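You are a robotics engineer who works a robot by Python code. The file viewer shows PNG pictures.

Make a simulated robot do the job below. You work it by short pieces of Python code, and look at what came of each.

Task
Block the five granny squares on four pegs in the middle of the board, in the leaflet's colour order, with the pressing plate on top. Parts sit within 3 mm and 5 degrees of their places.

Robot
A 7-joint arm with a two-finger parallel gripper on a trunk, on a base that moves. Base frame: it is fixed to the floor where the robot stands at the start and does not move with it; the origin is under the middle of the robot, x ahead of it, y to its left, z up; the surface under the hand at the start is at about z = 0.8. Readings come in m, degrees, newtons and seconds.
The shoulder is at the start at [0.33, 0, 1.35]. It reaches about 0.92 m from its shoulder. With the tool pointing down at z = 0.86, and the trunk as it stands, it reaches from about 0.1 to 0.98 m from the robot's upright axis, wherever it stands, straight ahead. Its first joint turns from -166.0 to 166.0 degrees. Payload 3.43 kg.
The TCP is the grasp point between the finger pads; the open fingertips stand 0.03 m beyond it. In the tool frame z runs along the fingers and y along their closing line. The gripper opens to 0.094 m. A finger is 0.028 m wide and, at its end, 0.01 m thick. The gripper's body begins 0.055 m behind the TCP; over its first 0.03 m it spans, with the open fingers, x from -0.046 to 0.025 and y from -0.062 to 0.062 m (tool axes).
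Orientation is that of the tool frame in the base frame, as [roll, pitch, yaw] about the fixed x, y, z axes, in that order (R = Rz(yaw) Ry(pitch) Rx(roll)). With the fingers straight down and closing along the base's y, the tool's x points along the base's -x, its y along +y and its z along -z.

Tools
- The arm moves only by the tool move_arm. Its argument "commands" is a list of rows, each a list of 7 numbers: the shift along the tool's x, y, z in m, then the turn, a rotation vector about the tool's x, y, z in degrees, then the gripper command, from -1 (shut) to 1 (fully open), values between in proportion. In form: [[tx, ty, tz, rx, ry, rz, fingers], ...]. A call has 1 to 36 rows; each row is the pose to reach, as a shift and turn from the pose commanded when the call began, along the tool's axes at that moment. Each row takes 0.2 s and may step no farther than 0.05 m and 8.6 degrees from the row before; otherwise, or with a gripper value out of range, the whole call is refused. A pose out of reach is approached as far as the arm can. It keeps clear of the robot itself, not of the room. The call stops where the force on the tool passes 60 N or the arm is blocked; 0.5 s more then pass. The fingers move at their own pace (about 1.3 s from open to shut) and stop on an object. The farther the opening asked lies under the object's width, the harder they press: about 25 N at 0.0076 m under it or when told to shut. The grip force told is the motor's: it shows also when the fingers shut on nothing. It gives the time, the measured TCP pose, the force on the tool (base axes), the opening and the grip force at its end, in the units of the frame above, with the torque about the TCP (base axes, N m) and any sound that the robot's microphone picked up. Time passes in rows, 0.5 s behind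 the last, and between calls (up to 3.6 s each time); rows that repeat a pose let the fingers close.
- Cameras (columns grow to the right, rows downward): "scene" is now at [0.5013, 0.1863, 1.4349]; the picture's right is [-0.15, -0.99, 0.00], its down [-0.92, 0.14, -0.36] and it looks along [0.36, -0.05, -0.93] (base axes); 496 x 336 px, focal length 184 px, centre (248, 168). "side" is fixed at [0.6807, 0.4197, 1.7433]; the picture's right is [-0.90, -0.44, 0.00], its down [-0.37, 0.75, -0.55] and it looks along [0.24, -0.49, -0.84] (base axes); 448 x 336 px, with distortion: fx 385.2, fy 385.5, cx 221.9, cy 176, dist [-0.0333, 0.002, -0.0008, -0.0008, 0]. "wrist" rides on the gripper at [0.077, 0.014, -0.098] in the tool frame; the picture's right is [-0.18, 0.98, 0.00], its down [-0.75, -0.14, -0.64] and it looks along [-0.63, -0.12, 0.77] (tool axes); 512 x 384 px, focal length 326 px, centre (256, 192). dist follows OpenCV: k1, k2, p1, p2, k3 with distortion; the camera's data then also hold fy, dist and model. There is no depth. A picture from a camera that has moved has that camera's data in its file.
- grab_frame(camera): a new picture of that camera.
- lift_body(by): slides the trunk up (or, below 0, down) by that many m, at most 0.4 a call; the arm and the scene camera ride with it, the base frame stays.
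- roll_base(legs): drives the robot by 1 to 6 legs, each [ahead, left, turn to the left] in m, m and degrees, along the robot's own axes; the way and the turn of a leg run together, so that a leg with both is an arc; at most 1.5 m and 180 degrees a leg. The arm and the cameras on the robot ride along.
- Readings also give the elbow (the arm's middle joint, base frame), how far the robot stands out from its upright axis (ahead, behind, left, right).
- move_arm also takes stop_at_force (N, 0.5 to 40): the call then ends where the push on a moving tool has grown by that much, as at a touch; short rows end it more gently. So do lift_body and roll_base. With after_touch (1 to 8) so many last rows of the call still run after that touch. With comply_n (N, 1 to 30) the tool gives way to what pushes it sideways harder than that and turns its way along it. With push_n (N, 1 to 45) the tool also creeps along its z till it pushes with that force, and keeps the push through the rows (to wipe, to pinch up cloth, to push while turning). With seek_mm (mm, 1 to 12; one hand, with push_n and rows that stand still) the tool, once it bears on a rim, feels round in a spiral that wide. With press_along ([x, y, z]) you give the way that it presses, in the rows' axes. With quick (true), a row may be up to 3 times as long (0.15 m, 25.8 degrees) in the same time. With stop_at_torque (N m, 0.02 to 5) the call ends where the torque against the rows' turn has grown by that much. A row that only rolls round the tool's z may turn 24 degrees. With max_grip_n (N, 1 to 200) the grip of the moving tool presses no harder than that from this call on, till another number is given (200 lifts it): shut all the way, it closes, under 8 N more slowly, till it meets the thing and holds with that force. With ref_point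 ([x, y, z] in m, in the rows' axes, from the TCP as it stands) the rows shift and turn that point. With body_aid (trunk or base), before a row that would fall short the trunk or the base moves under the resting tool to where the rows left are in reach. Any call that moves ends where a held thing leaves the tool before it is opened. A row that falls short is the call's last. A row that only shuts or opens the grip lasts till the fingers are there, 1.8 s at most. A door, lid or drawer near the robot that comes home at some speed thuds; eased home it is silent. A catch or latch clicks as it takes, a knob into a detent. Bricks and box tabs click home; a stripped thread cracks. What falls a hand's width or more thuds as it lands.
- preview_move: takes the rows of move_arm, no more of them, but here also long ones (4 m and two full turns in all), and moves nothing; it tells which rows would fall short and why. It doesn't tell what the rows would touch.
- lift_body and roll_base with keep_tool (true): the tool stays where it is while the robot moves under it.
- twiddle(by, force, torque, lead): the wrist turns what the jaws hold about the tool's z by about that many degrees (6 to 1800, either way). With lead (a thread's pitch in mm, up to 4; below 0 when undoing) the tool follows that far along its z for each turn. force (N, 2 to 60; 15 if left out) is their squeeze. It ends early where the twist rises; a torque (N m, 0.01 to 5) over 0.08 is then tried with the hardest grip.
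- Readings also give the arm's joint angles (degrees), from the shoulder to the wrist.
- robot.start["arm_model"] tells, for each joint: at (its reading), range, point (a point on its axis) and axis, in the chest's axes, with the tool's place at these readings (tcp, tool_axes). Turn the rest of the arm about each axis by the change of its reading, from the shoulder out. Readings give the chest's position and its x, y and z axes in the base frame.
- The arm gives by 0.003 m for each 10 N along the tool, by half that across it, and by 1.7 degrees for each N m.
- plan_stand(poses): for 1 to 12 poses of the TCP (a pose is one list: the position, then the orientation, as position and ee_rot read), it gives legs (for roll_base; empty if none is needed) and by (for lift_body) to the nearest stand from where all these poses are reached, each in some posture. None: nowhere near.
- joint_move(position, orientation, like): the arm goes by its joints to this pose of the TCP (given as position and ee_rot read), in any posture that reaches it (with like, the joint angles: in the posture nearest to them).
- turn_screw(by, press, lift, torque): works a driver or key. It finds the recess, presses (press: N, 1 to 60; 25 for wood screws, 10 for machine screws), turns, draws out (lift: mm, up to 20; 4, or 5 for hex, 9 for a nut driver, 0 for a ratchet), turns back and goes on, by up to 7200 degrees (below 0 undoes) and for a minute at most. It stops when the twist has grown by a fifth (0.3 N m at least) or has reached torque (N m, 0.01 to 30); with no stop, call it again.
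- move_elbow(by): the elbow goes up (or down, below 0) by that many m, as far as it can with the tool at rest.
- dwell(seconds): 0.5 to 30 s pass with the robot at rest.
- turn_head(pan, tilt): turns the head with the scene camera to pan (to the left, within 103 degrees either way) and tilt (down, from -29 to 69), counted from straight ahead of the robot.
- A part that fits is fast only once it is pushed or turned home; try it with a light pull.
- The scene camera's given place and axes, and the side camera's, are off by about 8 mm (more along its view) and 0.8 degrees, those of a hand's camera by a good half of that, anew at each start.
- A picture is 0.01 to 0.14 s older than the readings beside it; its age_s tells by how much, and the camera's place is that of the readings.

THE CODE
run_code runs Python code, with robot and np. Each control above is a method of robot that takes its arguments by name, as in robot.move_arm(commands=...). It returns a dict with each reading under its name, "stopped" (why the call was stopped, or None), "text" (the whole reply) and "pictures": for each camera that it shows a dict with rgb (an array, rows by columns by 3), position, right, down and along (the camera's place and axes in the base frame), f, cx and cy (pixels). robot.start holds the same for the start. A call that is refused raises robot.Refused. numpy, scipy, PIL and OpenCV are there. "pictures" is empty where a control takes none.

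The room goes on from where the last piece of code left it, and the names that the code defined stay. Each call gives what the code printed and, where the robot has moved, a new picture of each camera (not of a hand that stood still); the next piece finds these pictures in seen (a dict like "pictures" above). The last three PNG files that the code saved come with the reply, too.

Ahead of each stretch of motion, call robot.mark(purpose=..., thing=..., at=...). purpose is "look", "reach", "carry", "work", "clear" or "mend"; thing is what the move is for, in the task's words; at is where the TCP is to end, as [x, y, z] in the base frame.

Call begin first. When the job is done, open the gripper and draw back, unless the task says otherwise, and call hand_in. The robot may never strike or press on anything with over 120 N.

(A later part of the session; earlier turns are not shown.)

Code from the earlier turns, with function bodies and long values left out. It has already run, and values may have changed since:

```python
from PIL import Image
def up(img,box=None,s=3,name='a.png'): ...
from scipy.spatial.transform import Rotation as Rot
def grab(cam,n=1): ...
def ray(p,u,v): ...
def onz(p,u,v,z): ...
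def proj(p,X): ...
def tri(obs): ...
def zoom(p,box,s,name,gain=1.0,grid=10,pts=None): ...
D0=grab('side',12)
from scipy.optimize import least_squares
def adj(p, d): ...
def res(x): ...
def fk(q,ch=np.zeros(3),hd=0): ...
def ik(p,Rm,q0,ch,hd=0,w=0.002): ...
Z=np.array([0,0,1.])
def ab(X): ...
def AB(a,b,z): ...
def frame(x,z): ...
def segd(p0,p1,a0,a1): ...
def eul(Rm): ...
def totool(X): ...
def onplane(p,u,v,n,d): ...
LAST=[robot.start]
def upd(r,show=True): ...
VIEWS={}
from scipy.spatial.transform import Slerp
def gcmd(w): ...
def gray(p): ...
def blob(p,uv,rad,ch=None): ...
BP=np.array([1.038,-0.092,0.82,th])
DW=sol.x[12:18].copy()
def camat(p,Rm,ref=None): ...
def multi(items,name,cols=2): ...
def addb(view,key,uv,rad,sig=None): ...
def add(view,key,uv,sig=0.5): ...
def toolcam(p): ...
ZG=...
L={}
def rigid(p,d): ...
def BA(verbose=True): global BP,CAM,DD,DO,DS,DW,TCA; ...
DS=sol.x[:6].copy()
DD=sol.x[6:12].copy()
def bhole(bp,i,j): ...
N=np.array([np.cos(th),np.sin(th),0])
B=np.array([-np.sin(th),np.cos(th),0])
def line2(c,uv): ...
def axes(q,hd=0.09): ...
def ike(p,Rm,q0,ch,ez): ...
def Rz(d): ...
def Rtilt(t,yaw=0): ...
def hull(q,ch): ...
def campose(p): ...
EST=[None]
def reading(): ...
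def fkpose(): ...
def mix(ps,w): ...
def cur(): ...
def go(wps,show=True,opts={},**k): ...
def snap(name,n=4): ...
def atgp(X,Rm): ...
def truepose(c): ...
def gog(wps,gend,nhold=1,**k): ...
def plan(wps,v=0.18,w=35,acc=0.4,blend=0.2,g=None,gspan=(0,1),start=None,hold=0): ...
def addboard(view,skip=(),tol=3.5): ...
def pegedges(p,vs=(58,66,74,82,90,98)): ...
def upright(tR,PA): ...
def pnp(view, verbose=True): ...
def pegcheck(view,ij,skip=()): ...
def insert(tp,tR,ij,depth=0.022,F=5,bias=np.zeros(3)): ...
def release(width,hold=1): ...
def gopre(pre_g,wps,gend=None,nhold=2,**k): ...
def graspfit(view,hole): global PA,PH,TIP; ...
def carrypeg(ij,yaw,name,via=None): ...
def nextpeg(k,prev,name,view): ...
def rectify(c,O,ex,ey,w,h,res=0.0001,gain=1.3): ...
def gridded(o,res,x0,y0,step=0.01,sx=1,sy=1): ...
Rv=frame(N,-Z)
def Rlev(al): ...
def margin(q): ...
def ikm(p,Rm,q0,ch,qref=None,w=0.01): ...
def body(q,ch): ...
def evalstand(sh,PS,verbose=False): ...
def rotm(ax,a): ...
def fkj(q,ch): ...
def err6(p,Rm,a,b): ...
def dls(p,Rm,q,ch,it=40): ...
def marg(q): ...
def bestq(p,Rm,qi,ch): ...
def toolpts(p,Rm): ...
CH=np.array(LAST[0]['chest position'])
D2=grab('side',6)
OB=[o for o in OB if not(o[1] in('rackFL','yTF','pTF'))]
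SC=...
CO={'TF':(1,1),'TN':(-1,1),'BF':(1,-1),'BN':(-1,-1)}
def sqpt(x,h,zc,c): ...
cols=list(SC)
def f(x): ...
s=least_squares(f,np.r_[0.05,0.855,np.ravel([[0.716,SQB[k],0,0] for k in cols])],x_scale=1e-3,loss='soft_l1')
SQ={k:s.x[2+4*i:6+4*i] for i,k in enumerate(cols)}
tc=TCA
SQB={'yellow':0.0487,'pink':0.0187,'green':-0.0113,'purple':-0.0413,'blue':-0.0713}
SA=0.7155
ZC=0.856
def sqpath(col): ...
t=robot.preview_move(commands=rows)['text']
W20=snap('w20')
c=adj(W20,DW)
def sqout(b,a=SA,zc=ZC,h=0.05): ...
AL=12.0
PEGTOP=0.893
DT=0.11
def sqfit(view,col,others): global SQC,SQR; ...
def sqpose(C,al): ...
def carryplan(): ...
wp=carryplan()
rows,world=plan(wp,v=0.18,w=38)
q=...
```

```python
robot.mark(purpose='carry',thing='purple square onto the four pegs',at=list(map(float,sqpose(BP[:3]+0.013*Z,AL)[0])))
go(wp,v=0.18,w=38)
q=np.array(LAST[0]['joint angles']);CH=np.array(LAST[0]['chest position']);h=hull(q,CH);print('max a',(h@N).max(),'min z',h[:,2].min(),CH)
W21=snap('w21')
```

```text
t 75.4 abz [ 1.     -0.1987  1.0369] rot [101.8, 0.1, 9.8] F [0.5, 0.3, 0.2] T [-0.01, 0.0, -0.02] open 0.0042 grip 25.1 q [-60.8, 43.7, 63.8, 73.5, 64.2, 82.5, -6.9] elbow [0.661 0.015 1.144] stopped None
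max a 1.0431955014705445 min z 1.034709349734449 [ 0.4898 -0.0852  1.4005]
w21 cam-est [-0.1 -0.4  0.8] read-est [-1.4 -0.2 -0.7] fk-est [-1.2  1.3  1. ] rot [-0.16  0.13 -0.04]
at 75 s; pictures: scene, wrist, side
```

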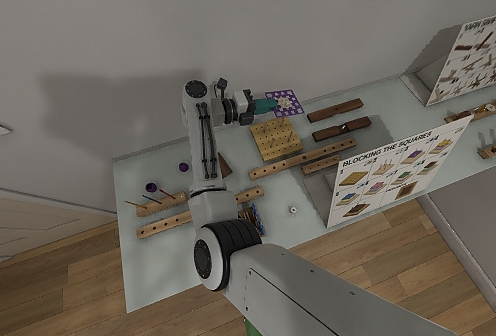

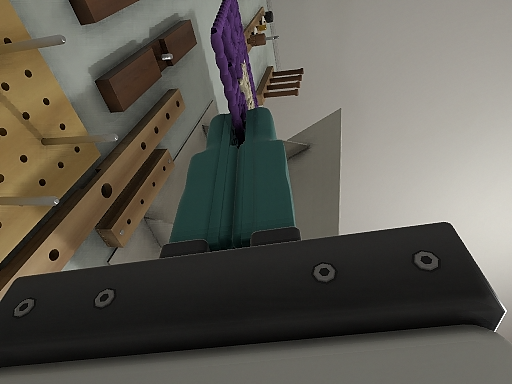

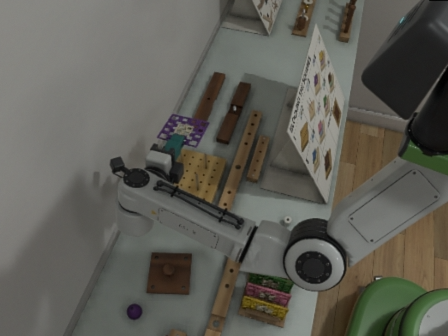

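```python
def trunk(by):
    p,Rm=cur();r=upd(robot.lift_body(by=by));m=reading();pr=(p+by*Z,Rm)
    if r['stopped'] or np.linalg.norm(m[0]-pr[0])>0.005: EST[0]=m;print('  !! off',m[0]-pr[0],r['text'][:300])
    else: EST[0]=mix([pr,m],[3,1])
    return r
trunk(-DT);print(LAST[0]['chest position'])
PEGS=[(1,1),(1,4),(4,1),(4,4)]
def pegpts(z): return np.array([np.r_[bhole(BP,*ij)[:2],z] for ij in PEGS])
def sqpts(tp,tR,h=0.05): return np.array([tp+tR@(SQC+SQR@np.array([i*h,0,j*h])) for i,j in((-1,-1),(-1,1),(1,1),(1,-1))])
W22=snap('w22');c=adj(W22,DW);tp,tR=W22['tp'],W22['tR']
zoom(W22,(0,0,330,250),4.2,'a.png',1.4,20,proj(c,np.r_[np.array([bhole(BP,i,j) for i in range(6) for j in range(6)]),pegpts(PEGTOP),sqpts(tp,tR)]))
Dn=adj(grab('side',8),DD);Sn=adj(grab('scene',4),DS)
def around(c,X,r):
    u,v=proj(c,X)[0];return (int(u-r),int(v-r),int(u+r),int(v+r))
Cc=tp+tR@SQC
multi([(Dn,around(Dn,Cc,40),9,1.4,10,proj(Dn,np.r_[pegpts(PEGTOP),sqpts(tp,tR)])),(Sn,around(Sn,Cc,30),12,1.4,10,proj(Sn,np.r_[pegpts(PEGTOP),sqpts(tp,tR)]))],'b.png')
```

```text
t 77.3 abz [ 1.0004 -0.1966  0.9273] rot [101.8, 0.2, 9.8] F [-0.6, 0.2, -0.5] T [0.0, -0.01, 0.01] open 0.0042 grip 25.0 q [-60.7, 43.6, 63.4, 73.4, 64.5, 82.8, -7.0] elbow [0.663 0.018 1.034] stopped None
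[0.4898, -0.0844, 1.2907]
w22 cam-est [0.1 0.6 1. ] read-est [-0.8  1.4 -0.2] fk-est [-0.6  2.7  1.3] rot [-0.04  0.1  -0.16]
at 77 s; pictures: scene, wrist, side, a.png, b.png
```

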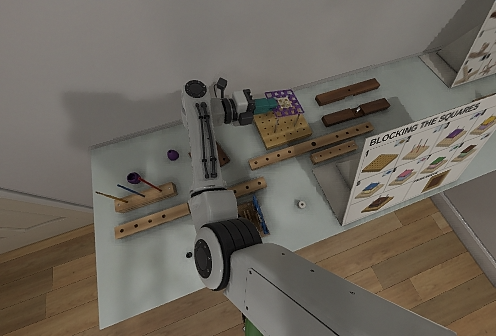

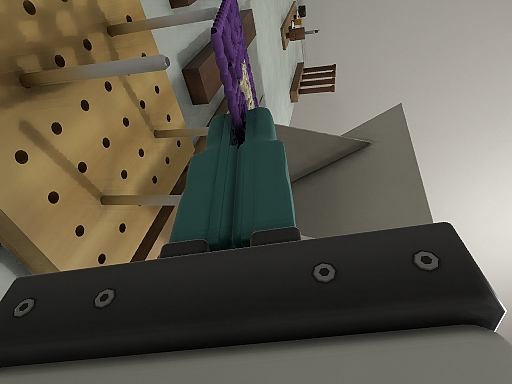

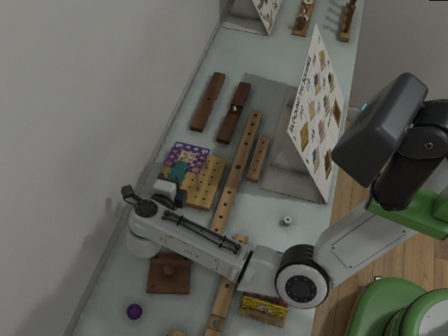

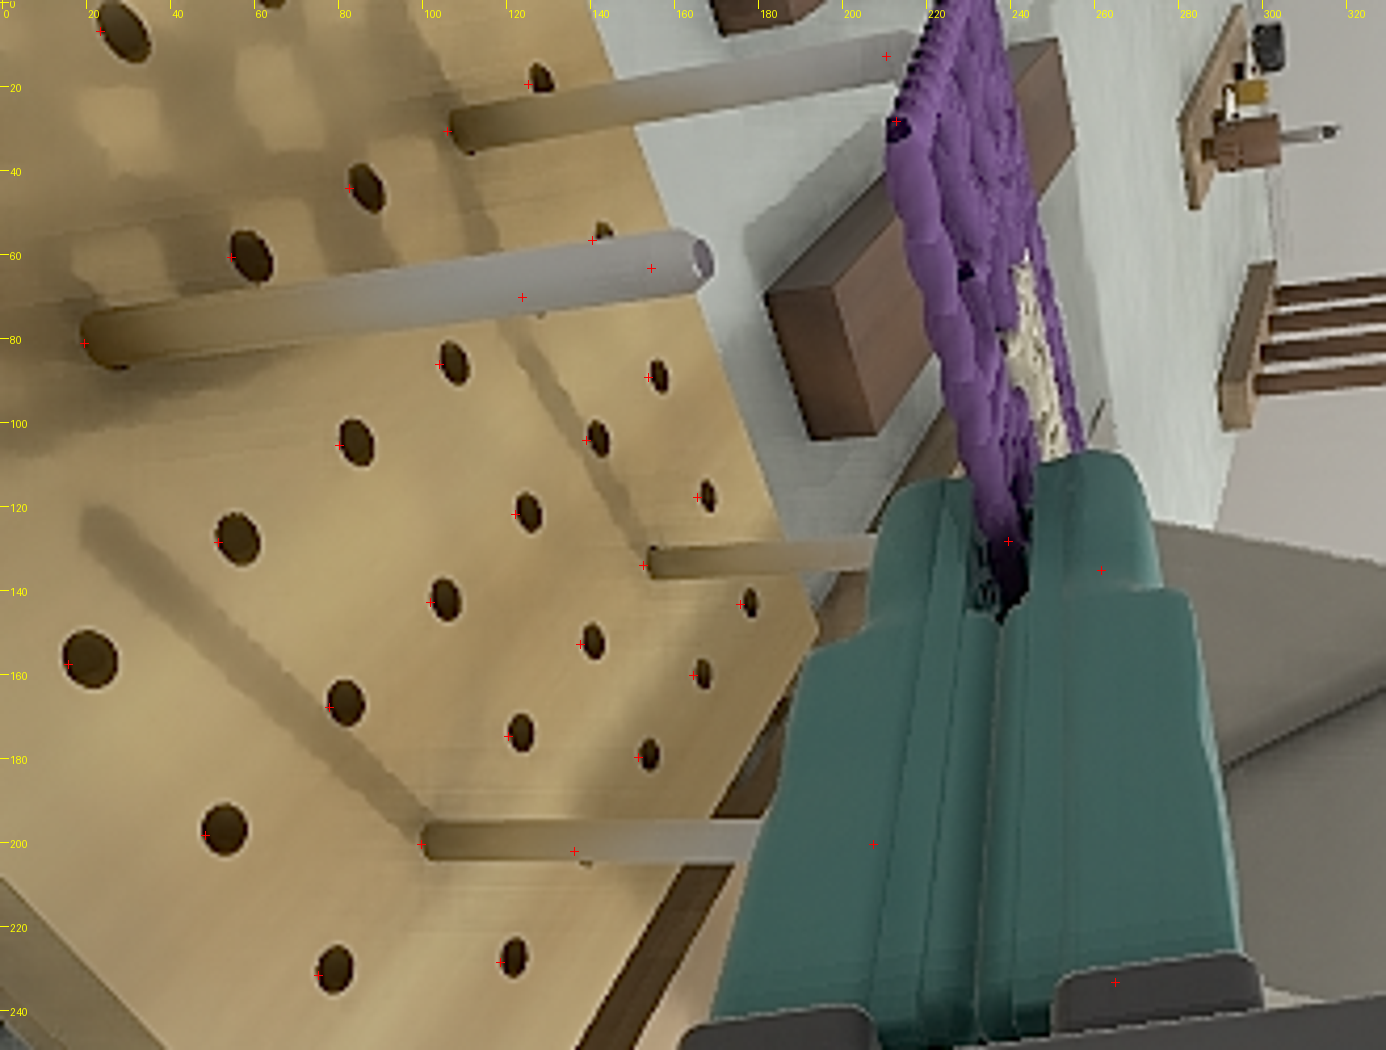

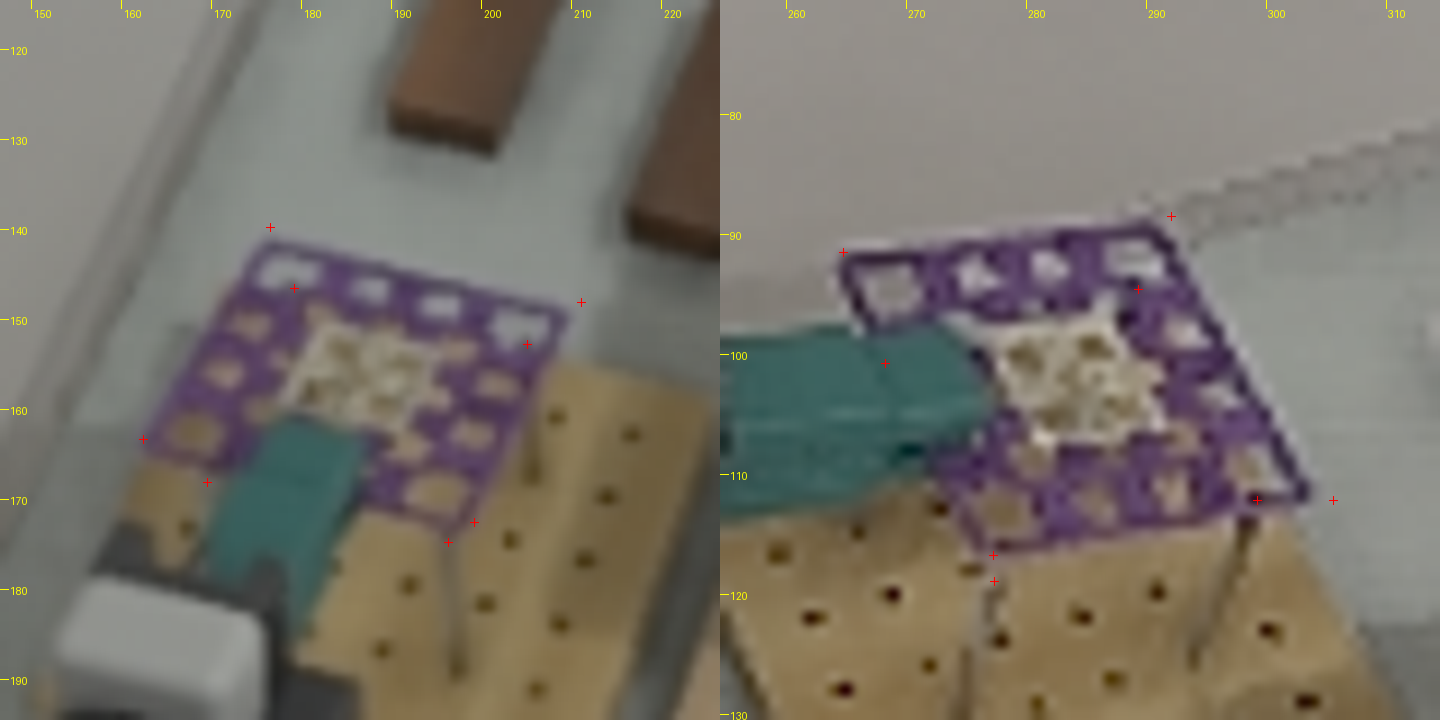

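```python
addboard('w22',skip=PEGS,tol=7);addboard('w21',skip=PEGS,tol=7)
# side camera: all free board holes
for nm,pic in(('d2',D2),):
    VIEWS[nm]=pic;c=adj(pic,DD);n=0
    for i in range(6):
        for j in range(6):
            uv=proj(adj(D0,DD),bhole(BP,i,j))[0];b=blob(D0,uv,1.1)
            if b is not None and np.linalg.norm(b[0]-uv)<1 and (i in(0,5))+(j in(0,5))<2: OB.append(('d0',('B',i,j),b[0],.25));n+=1
    print('side holes',n)
BA()
```

```text
w22 15 holes, median shift [ 3.3518 -0.5003] area 0.9421173566207828
w21 8 holes, median shift [ 4.1611 -1.5279] area 0.8761056353910879
side holes 28
cost 77.22632565741591 1032 
DW [ 0.0048  0.0021 -0.002  -0.0042  0.0005  0.0065] [0.0002 0.0004 0.0005 0.0007 0.0009 0.0008] 
DS [0.0041 0.0011 0.003  0.0002 0.0083 0.0173] DD [ 0.0019 -0.0011  0.0046  0.0011 -0.0017 -0.0032] DO [-0.0002 -0.0002  0.0004] 
board [ 1.0022 -0.2621  0.824 ] 9.967337307260108 [0.0002 0.0003 0.0005 0.001 ] finger [0.0137 0.0009 0.0289]
w0 [ 0.0001 -0.0005  0.0001  0.0016  0.0005  0.0004]
w1 [ 0.0001  0.0001  0.0002 -0.0002  0.0008 -0.    ]
w10 [-0.0001  0.0006 -0.001   0.0006  0.0003 -0.0015]
w11 [-0.0004  0.0003  0.0016 -0.0007 -0.0008  0.0009]
w12 [-0.     -0.0002  0.0001  0.0004  0.0004 -0.0004]
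w13 [-0.      0.0003  0.0005 -0.0004 -0.0005  0.0009]
w14 [-0.001  -0.      0.0002 -0.0002 -0.0006 -0.0008]
w15 [ 0.0007  0.0003 -0.     -0.0005  0.0004  0.0004]
w16 [ 0.0002  0.0007 -0.0001  0.0002  0.0002  0.0008]
w17 [-0.0002 -0.0022  0.0001  0.0007  0.0002 -0.0009]
w18 [ 0.0001  0.0005 -0.0001 -0.0015  0.0003  0.0009]
w19 [-0.0003  0.     -0.0001  0.     -0.0005 -0.0007]
w2 [-0.0008  0.0002 -0.0003 -0.0013  0.0003 -0.0004]
w21 [-0.0004  0.0005 -0.0006 -0.0007 -0.0016 -0.0007]
w22 [-0.     -0.0002 -0.0002  0.0007 -0.0004 -0.0002]
w3 [ 0.0001 -0.001  -0.0002  0.0011  0.0004 -0.    ]
w4 [-0.0005  0.0004 -0.0002 -0.001   0.0002 -0.0002]
w5 [-0.      0.0004  0.0004 -0.0006 -0.0003  0.0001]
w6 [ 0.     -0.      0.0002 -0.0002 -0.0001  0.0004]
w7 [ 0.0004  0.0007 -0.001  -0.0003  0.0003  0.0001]
w8 [ 0.0003 -0.0004  0.001  -0.0001  0.      0.0006]
w9 [-0.0001 -0.0008  0.0005  0.0009 -0.0013  0.0003]
  big d0 peg1 [-0.1888  0.9695]
  big s0 LFB [-0.9225 -0.1162]
  big s1 p3 [-0.0285  1.1063]
  big w2 holdc [-0.3161  1.0236]
  big w4 bc [-0.0514  0.9424]
  big w4 hole3 [-1.1398 -0.4726]
at 77 s; pictures: none, as the robot has not moved
```

```python
ZC=0.856+0.0016
sqfit('w20','purple',[('green',(1,1),(128.3,47.5)),('purple',(1,1),(213.3,29.7)),('blue',(1,1),(305.5,11)),('pink',(-1,1),(155.5,245.5)),('blue',(-1,1),(322,224.5))])
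tp,tR=truepose(CAM['w22']);EST[0]=(tp,tR)
Cc=tp+tR@SQC;print('centre-board mm',1000*ab(Cc-BP[:3]),'rot err',np.degrees(ab(Rot.from_matrix(tR@SQR@Rlev(AL).T).as_rotvec())))
# top of the far left peg
o,d=ray(CAM['w22'],166.5,61.3);h=bhole(BP,4,4);s_=((h-o)[:2]@d[:2])/(d[:2]@d[:2]);X=o+s_*d;print('peg top',ab(X),1000*ab(X-h))
Dn=adj(grab('side',8),DD);Sn=adj(grab('scene',4),DS);PEGTOP=X[2]
hs=sqpts(tp,tR,0.0375)
multi([(Dn,around(Dn,Cc,30),12,1.4,10,proj(Dn,np.r_[hs,sqpts(tp,tR),pegpts(BP[2])])),(Sn,around(Sn,Cc,30),12,1.4,10,proj(Sn,np.r_[hs,sqpts(tp,tR),pegpts(BP[2])]))],'b.png')
zoom(W22,(0,0,330,250),4.2,'a.png',1.4,20,proj(CAM['w22'],np.r_[np.array([bhole(BP,i,j) for i in range(6) for j in range(6)]),pegpts(PEGTOP),sqpts(tp,tR)]))
```

```text
d [ 0.     -0.     -0.0004 -0.0002  0.0004 -0.0006] res [-0.   0.   0.2 -0.  -0.8 -0.5  0.4  0.7  0.7  0.1] centre in tool [0.0004 0.0001 0.0651] down in tool [-0.0009  0.0045  1.    ]
centre-board mm [-0.3976  0.8974 91.1146] rot err [-0.0971  0.1652 -0.227 ]
peg top [ 1.0399 -0.2247  0.8978] [ 0.2606 -0.0799 73.8139]
at 77 s; pictures: b.png, a.png
```

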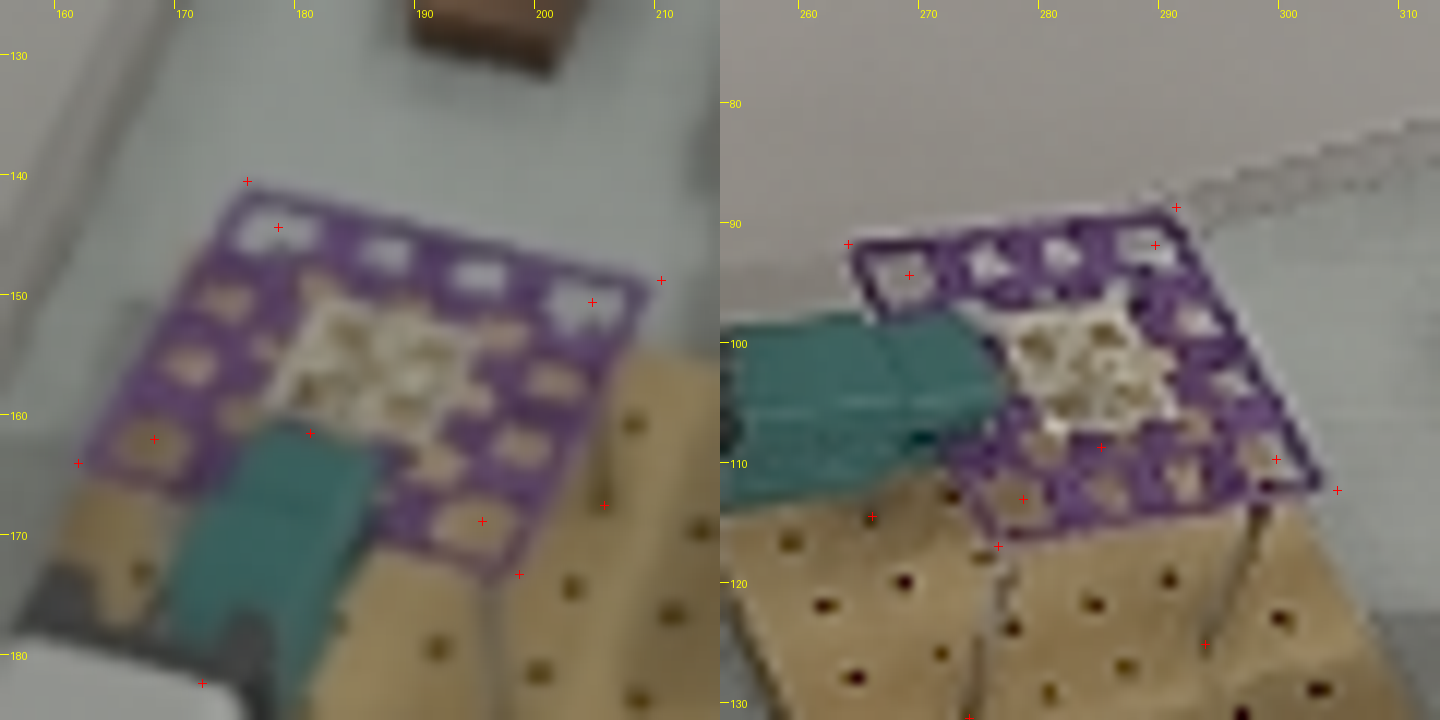

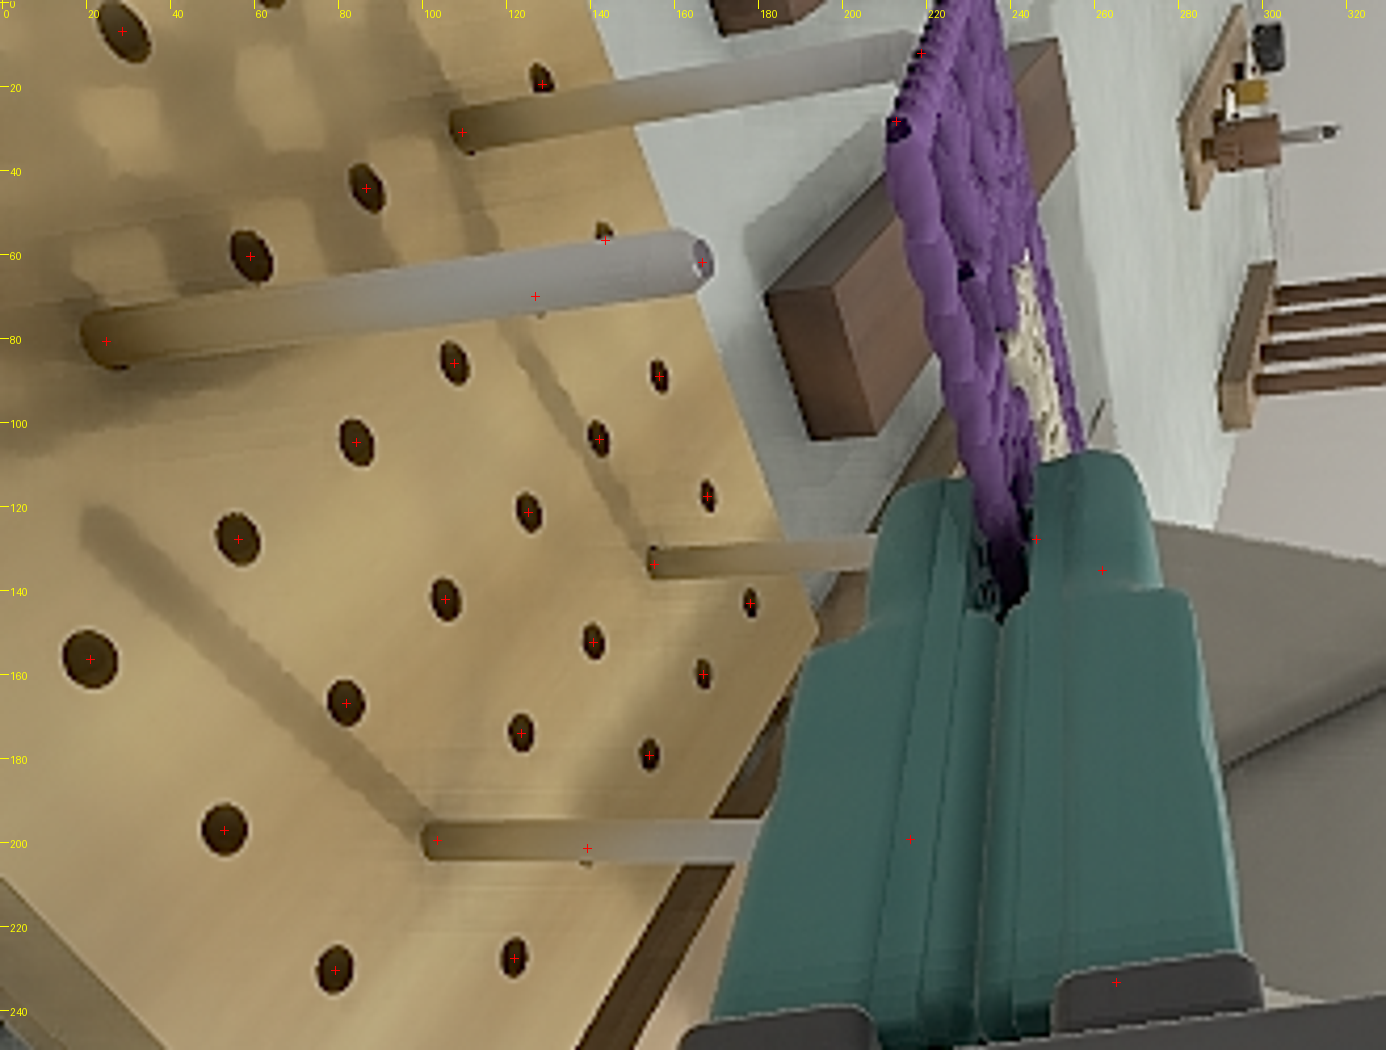

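```python
TH=0.005
def thread(k,db=-0.0012,F=3.0,gap=0.0008):
    p0,R0=cur();C0=p0+R0@SQC
    zend=BP[2]+k*TH+0.05*np.sin(np.radians(AL))+TH/2+gap
    Cs=[np.r_[(BP[:3]+db*B)[:2],z] for z in np.r_[C0[2]-0.002,np.linspace(C0[2]-0.005,zend,int(np.ceil((C0[2]-0.005-zend)/0.005))+1)]]
    rows=[]
    for C in Cs:
        p,Rm=sqpose(C,AL);rows.append([float(x) for x in np.r_[R0.T@(p-p0),np.degrees(Rot.from_matrix(R0.T@Rm).as_rotvec()),-1]])
    t=robot.preview_move(commands=rows)['text'];assert 'every row' in t,t
    r=upd(robot.move_arm(commands=rows,stop_at_force=F))
    EST[0]=mix([reading(),fkpose()],[1,1]) if r['stopped'] else mix([(p,Rm),reading()],[3,1])
    return r
def sqcheck(view,out='a.png',tol=6):
    W=snap(view);addboard(view,skip=PEGS+[(i,j) for i in range(1,5) for j in range(1,5)] if LOW[0] else PEGS,tol=tol);tp,tR=pnp(view);EST[0]=(tp,tR)
    Cc=tp+tR@SQC;print('centre-board mm',1000*ab(Cc-BP[:3]),'rot err',np.degrees(ab(Rot.from_matrix(tR@SQR@Rlev(AL).T).as_rotvec())))
    zoom(W,(0,0,330,250),4.2,out,1.4,20,proj(CAM[view],np.r_[np.array([bhole(BP,i,j) for i in range(6) for j in range(6)]),pegpts(PEGTOP),sqpts(tp,tR)]))
    return tp,tR
LOW=[False]
r=thread(0)
W23=snap('w23');tp,tR=W23['tp'],W23['tR'];print('centre-board mm',1000*ab(tp+tR@SQC-BP[:3]))
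zoom(W23,(0,0,400,250),3.5,'a.png',1.4,20,proj(adj(W23,DW),np.r_[np.array([bhole(BP,i,j) for i in range(6) for j in range(6)]),pegpts(PEGTOP),sqpts(tp,tR)]))
def topviews(name,z,n=8):
    Dn=adj(grab('side',n),DD);Sn=adj(grab('scene',4),DS);C=np.r_[BP[:2],z]
    P=np.r_[[C+AB(i*.05,j*.05,0) for i in(-1,1) for j in(-1,1)],pegpts(z)]
    multi([(Dn,around(Dn,C,36),10,1.4,10,proj(Dn,P)),(Sn,around(Sn,C,30),12,1.4,10,proj(Sn,P))],name);return Dn,Sn
_=topviews('b.png',BP[2]+0.005)
```

```text
t 81.3 abz [ 1.0017 -0.1995  0.8511] rot [101.7, -0.3, 10.2] F [0.2, 0.4, 0.0] T [-0.02, -0.03, -0.01] open 0.0042 grip 25.0 q [-52.6, 43.0, 60.8, 55.4, 64.1, 84.1, 7.4] elbow [ 0.686 -0.013  1.029] stopped None
w23 cam-est [ 0.9 -0.6  1. ] read-est [-0.   0.1 -0.1] fk-est [-0.1  1.1  0.4] rot [-0.13 -0.18  0.27]
centre-board mm [ 1.2445 -1.8213 14.963 ]
at 81 s; pictures: scene, wrist, side, a.png, b.png
```

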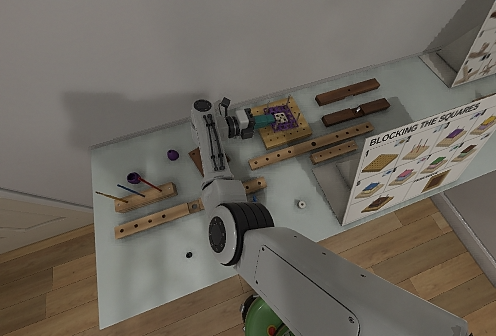

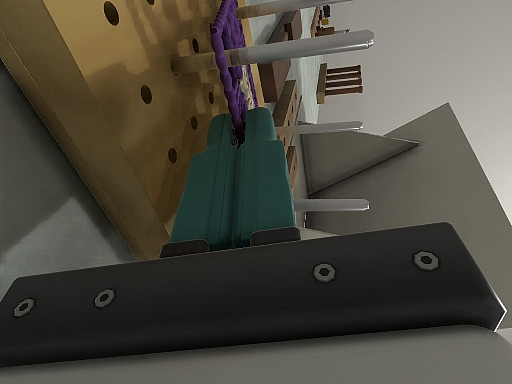

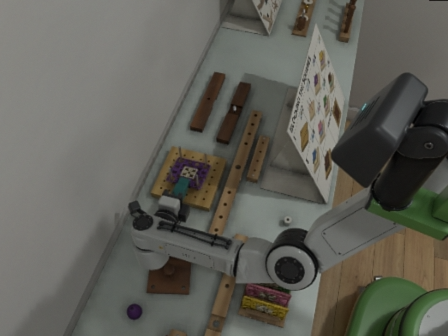

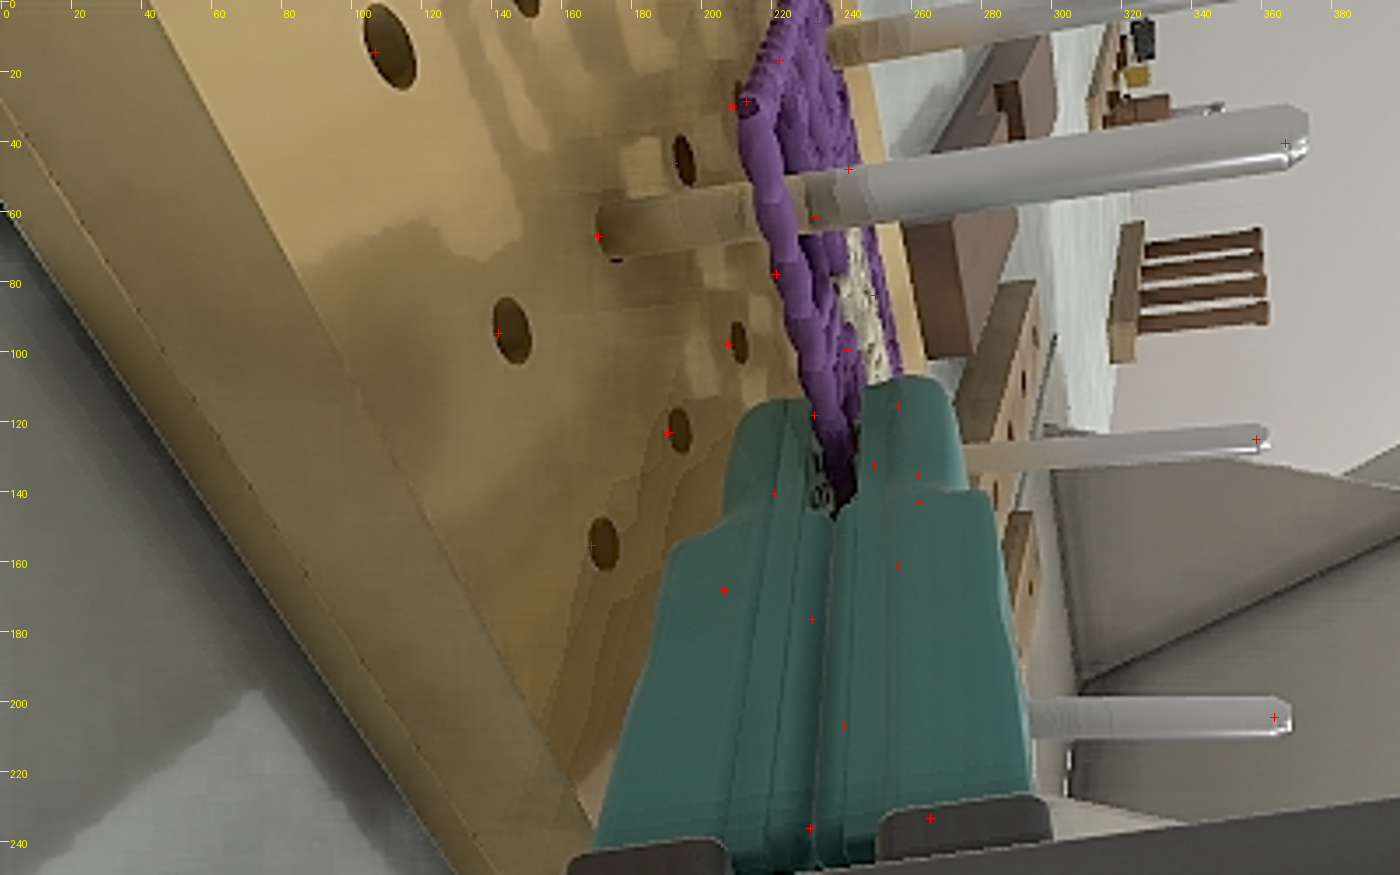

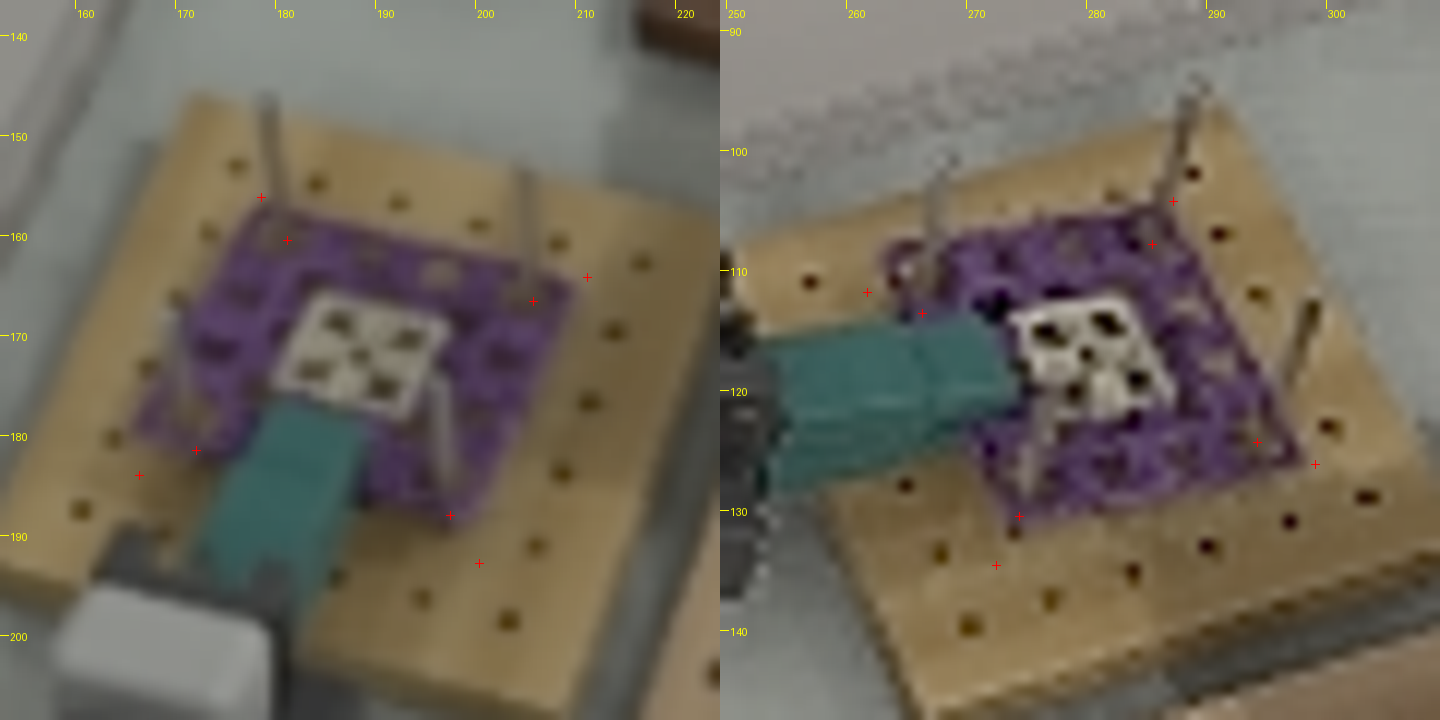

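```python
addboard('w23',skip=PEGS,tol=7);tp,tR=pnp('w23');EST[0]=(tp,tR)
print('centre-board mm',1000*ab(tp+tR@SQC-BP[:3]),'rot err',np.degrees(ab(Rot.from_matrix(tR@SQR@Rlev(AL).T).as_rotvec())))
def lowest(p,Rm,w):
    P=np.array([[x,-(w/2+t),z] for x in(-.014,.014) for t,z in((0.011,0.028),(0.0147,0.002))]);return (p+P@Rm.T)[:,2].min()
WO=0.012
def relplan(A2=28):
    p0,R0=cur();e=np.array([0,-WO/2,SQC[2]-0.05]);E=p0+R0@e   # where the square's edge lies on the lower pad
    def pose(al,back,up):
        Rm=Rot.from_rotvec(N*np.radians(al-AL)).as_matrix()@R0
        return (E+back*B+up*Z-Rm@e,Rm)
    return [pose(A2-4,0,0.0012)+(0.05,),pose(A2,0.008,0.002)+(0.04,),pose(A2+3,0.022,0.004)+(0.04,),pose(A2+6,0.04,0.012)+(0.08,)]
wp=relplan();rows,world=plan(wp,w=25,acc=0.3,blend=0.1);print(len(rows),robot.preview_move(commands=rows)['text'])
print('now',lowest(*cur(),WO)-BP[2])
for p,Rm in world: print('tilt %.1f'%np.degrees(np.arcsin(-Rm[2,2])),'tip',np.round(ab(p+Rm@np.array([0,-WO/2,0.029])-BP[:3]),4),'finger over board %.4f'%(lowest(p,Rm,WO)-BP[2]))
```

```text
w23 5 holes, median shift [ 3.9075 -0.5582] area 0.9822337271995979
pnp w23 5 d [-0.0015  0.      0.0007 -0.0003 -0.0007  0.0006] rms px 0.1593607706643838
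centre-board mm [ 1.0317 -1.966  13.2132] rot err [-0.2271 -0.2699  0.2784]
8 every row is in reach
now 0.00407321769630864
tilt 13.3 tip [0.0004 0.0347 0.0145] finger over board 0.0039
tilt 17.7 tip [0.0004 0.0349 0.0139] finger over board 0.0036
tilt 22.5 tip [0.0004 0.0356 0.0133] finger over board 0.0034
tilt 26.8 tip [0.0004 0.042  0.0131] finger over board 0.0037
tilt 29.1 tip [0.0004 0.0503 0.0137] finger over board 0.0045
tilt 30.9 tip [0.0004 0.0594 0.0152] finger over board 0.0062
tilt 33.0 tip [0.0004 0.0719 0.0199] finger over board 0.0111
tilt 33.8 tip [0.0004 0.0767 0.0218] finger over board 0.0131
at 81 s; pictures: scene, wrist, side
```

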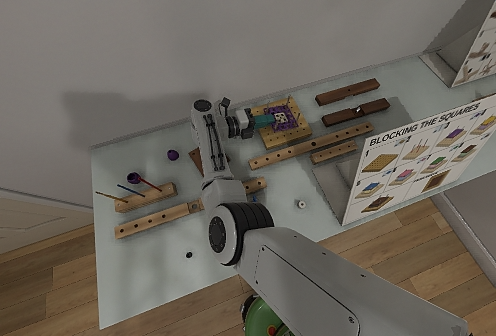

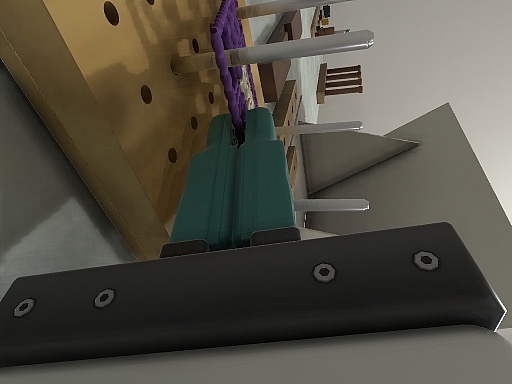

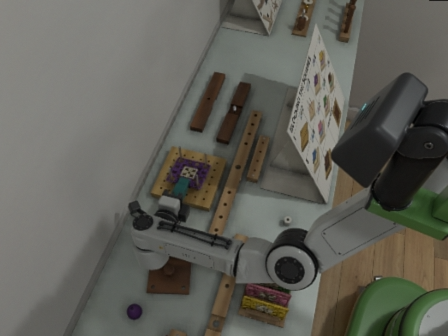

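```python
robot.mark(purpose='clear',thing='purple square',at=list(map(float,wp[-1][0])))
gopre(gcmd(WO),wp,w=25,acc=0.3,blend=0.1)
def laid(view,k):
    W=snap(view);addboard(view,skip=[(i,j) for i in range(1,5) for j in range(1,5)],tol=7);tp,tR=pnp(view);EST[0]=(tp,tR)
    z=BP[2]+(k+0.5)*TH;C=np.r_[BP[:2],z];P=np.array([C+AB(i*.05,j*.05,0) for i in(-1,1) for j in(-1,1)])
    zoom(W,(130,0,400,220),5,'a.png',1.4,10,proj(CAM[view],np.r_[P,pegpts(z)]))
    return topviews('b.png',z)
Dn,Sn=laid('w24',0)
```

```text
t 83.6 abz [ 1.0003 -0.1636  0.8668] rot [124.0, -0.3, 10.3] F [-0.4, 0.6, -0.2] T [0.0, 0.01, 0.05] open 0.0123 grip 0.0 q [-63.9, 47.0, 73.5, 77.1, 81.0, 78.4, -11.3] elbow [0.66  0.035 1.046] stopped None
w24 cam-est [-0.6 -0.4  0.6] read-est [-1.6  0.8 -0.1] fk-est [-1.7  3.9  1.7] rot [0.16 0.19 0.24]
w24 6 holes, median shift [ 0.8718 -1.2952] area 0.9256659785186482
pnp w24 6 d [-0.0007  0.0004  0.0002 -0.0015  0.0001  0.0007] rms px 0.08169114075370118
at 84 s; pictures: scene, wrist, side, a.png, b.png
```

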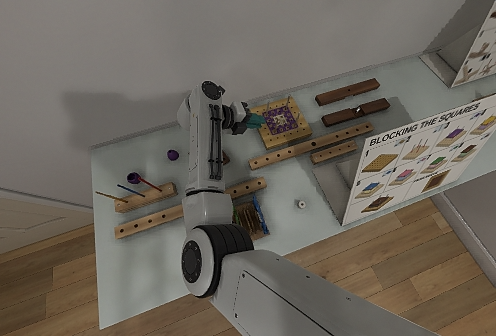

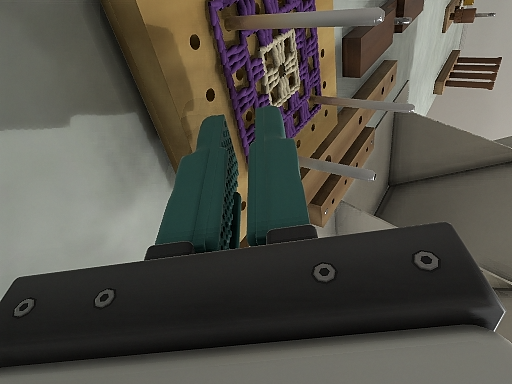

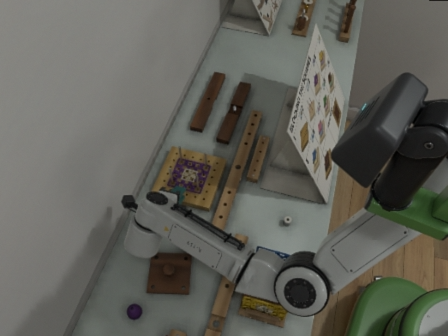

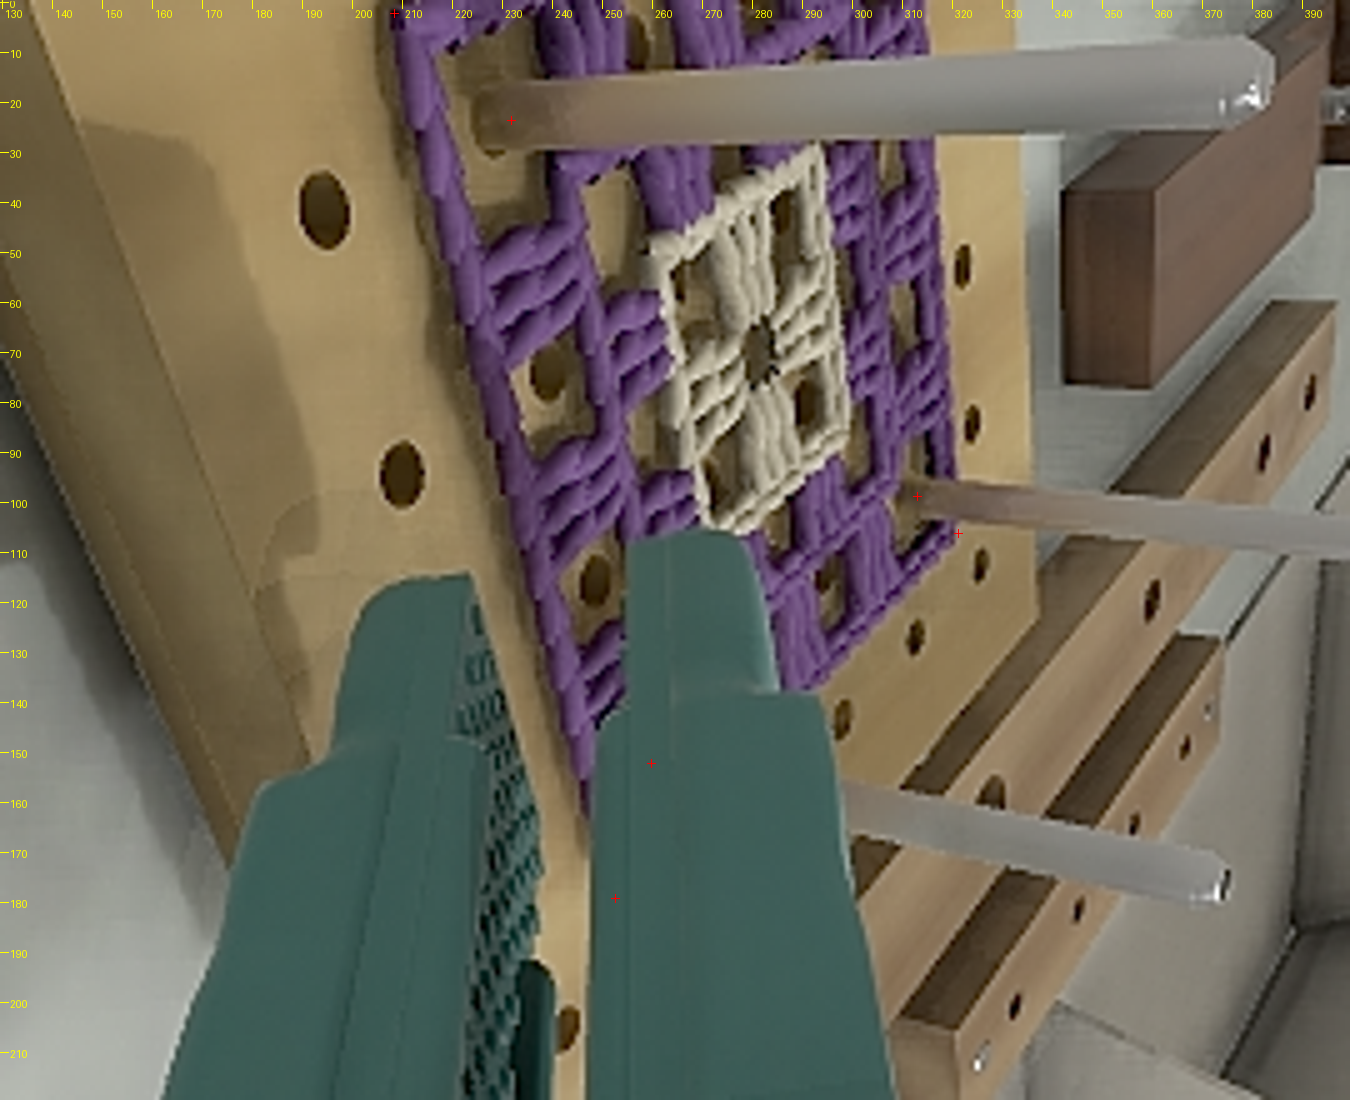

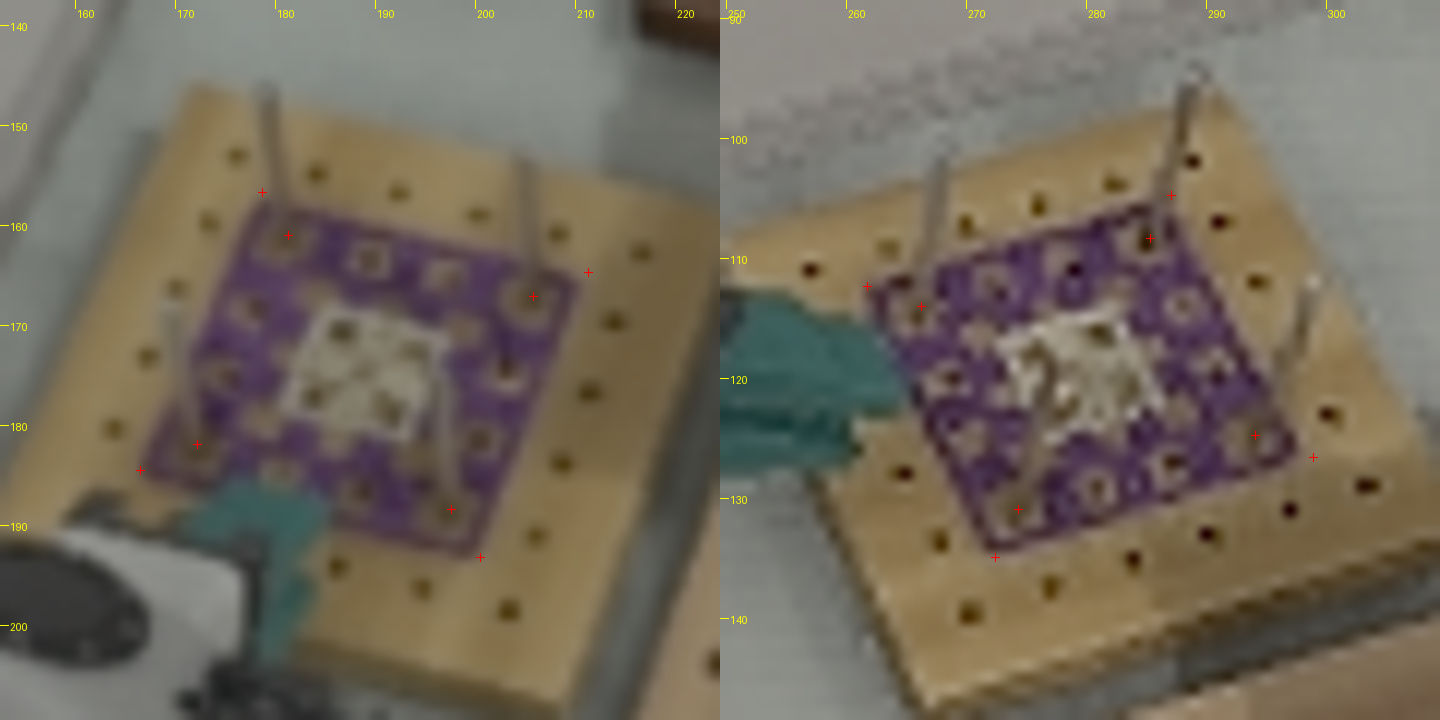

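```python
def rectview(c,z,res=0.00015):
    from PIL import ImageDraw
    C=np.r_[BP[:2],z];o=rectify(c,C+0.075*N+0.075*B,-B,-N,0.15,0.15,res);im=Image.fromarray(o);d=ImageDraw.Draw(im)
    f=lambda x:(0.075+x)/res
    d.rectangle([f(-.05),f(-.05),f(.05),f(.05)],outline=(255,0,0))
    for i in(-1,1):
        for j in(-1,1): d.ellipse([f(i*.0375-.003),f(j*.0375-.003),f(i*.0375+.003),f(j*.0375+.003)],outline=(255,0,0))
    d.line([f(-.003),f(0),f(.003),f(0)],fill=(255,0,0));d.line([f(0),f(-.003),f(0),f(.003)],fill=(255,0,0));return im
def rectboth(view,Dn,z,name='c.png'):
    a=rectview(CAM[view],z,0.0002);b=rectview(Dn,z,0.0002);o=Image.new('RGB',(a.width*2,a.height));o.paste(a,(0,0));o.paste(b,(a.width,0));o.save(name)
rectboth('w24',Dn,BP[2]+0.0025)
```

```text
at 84 s; pictures: c.png
```

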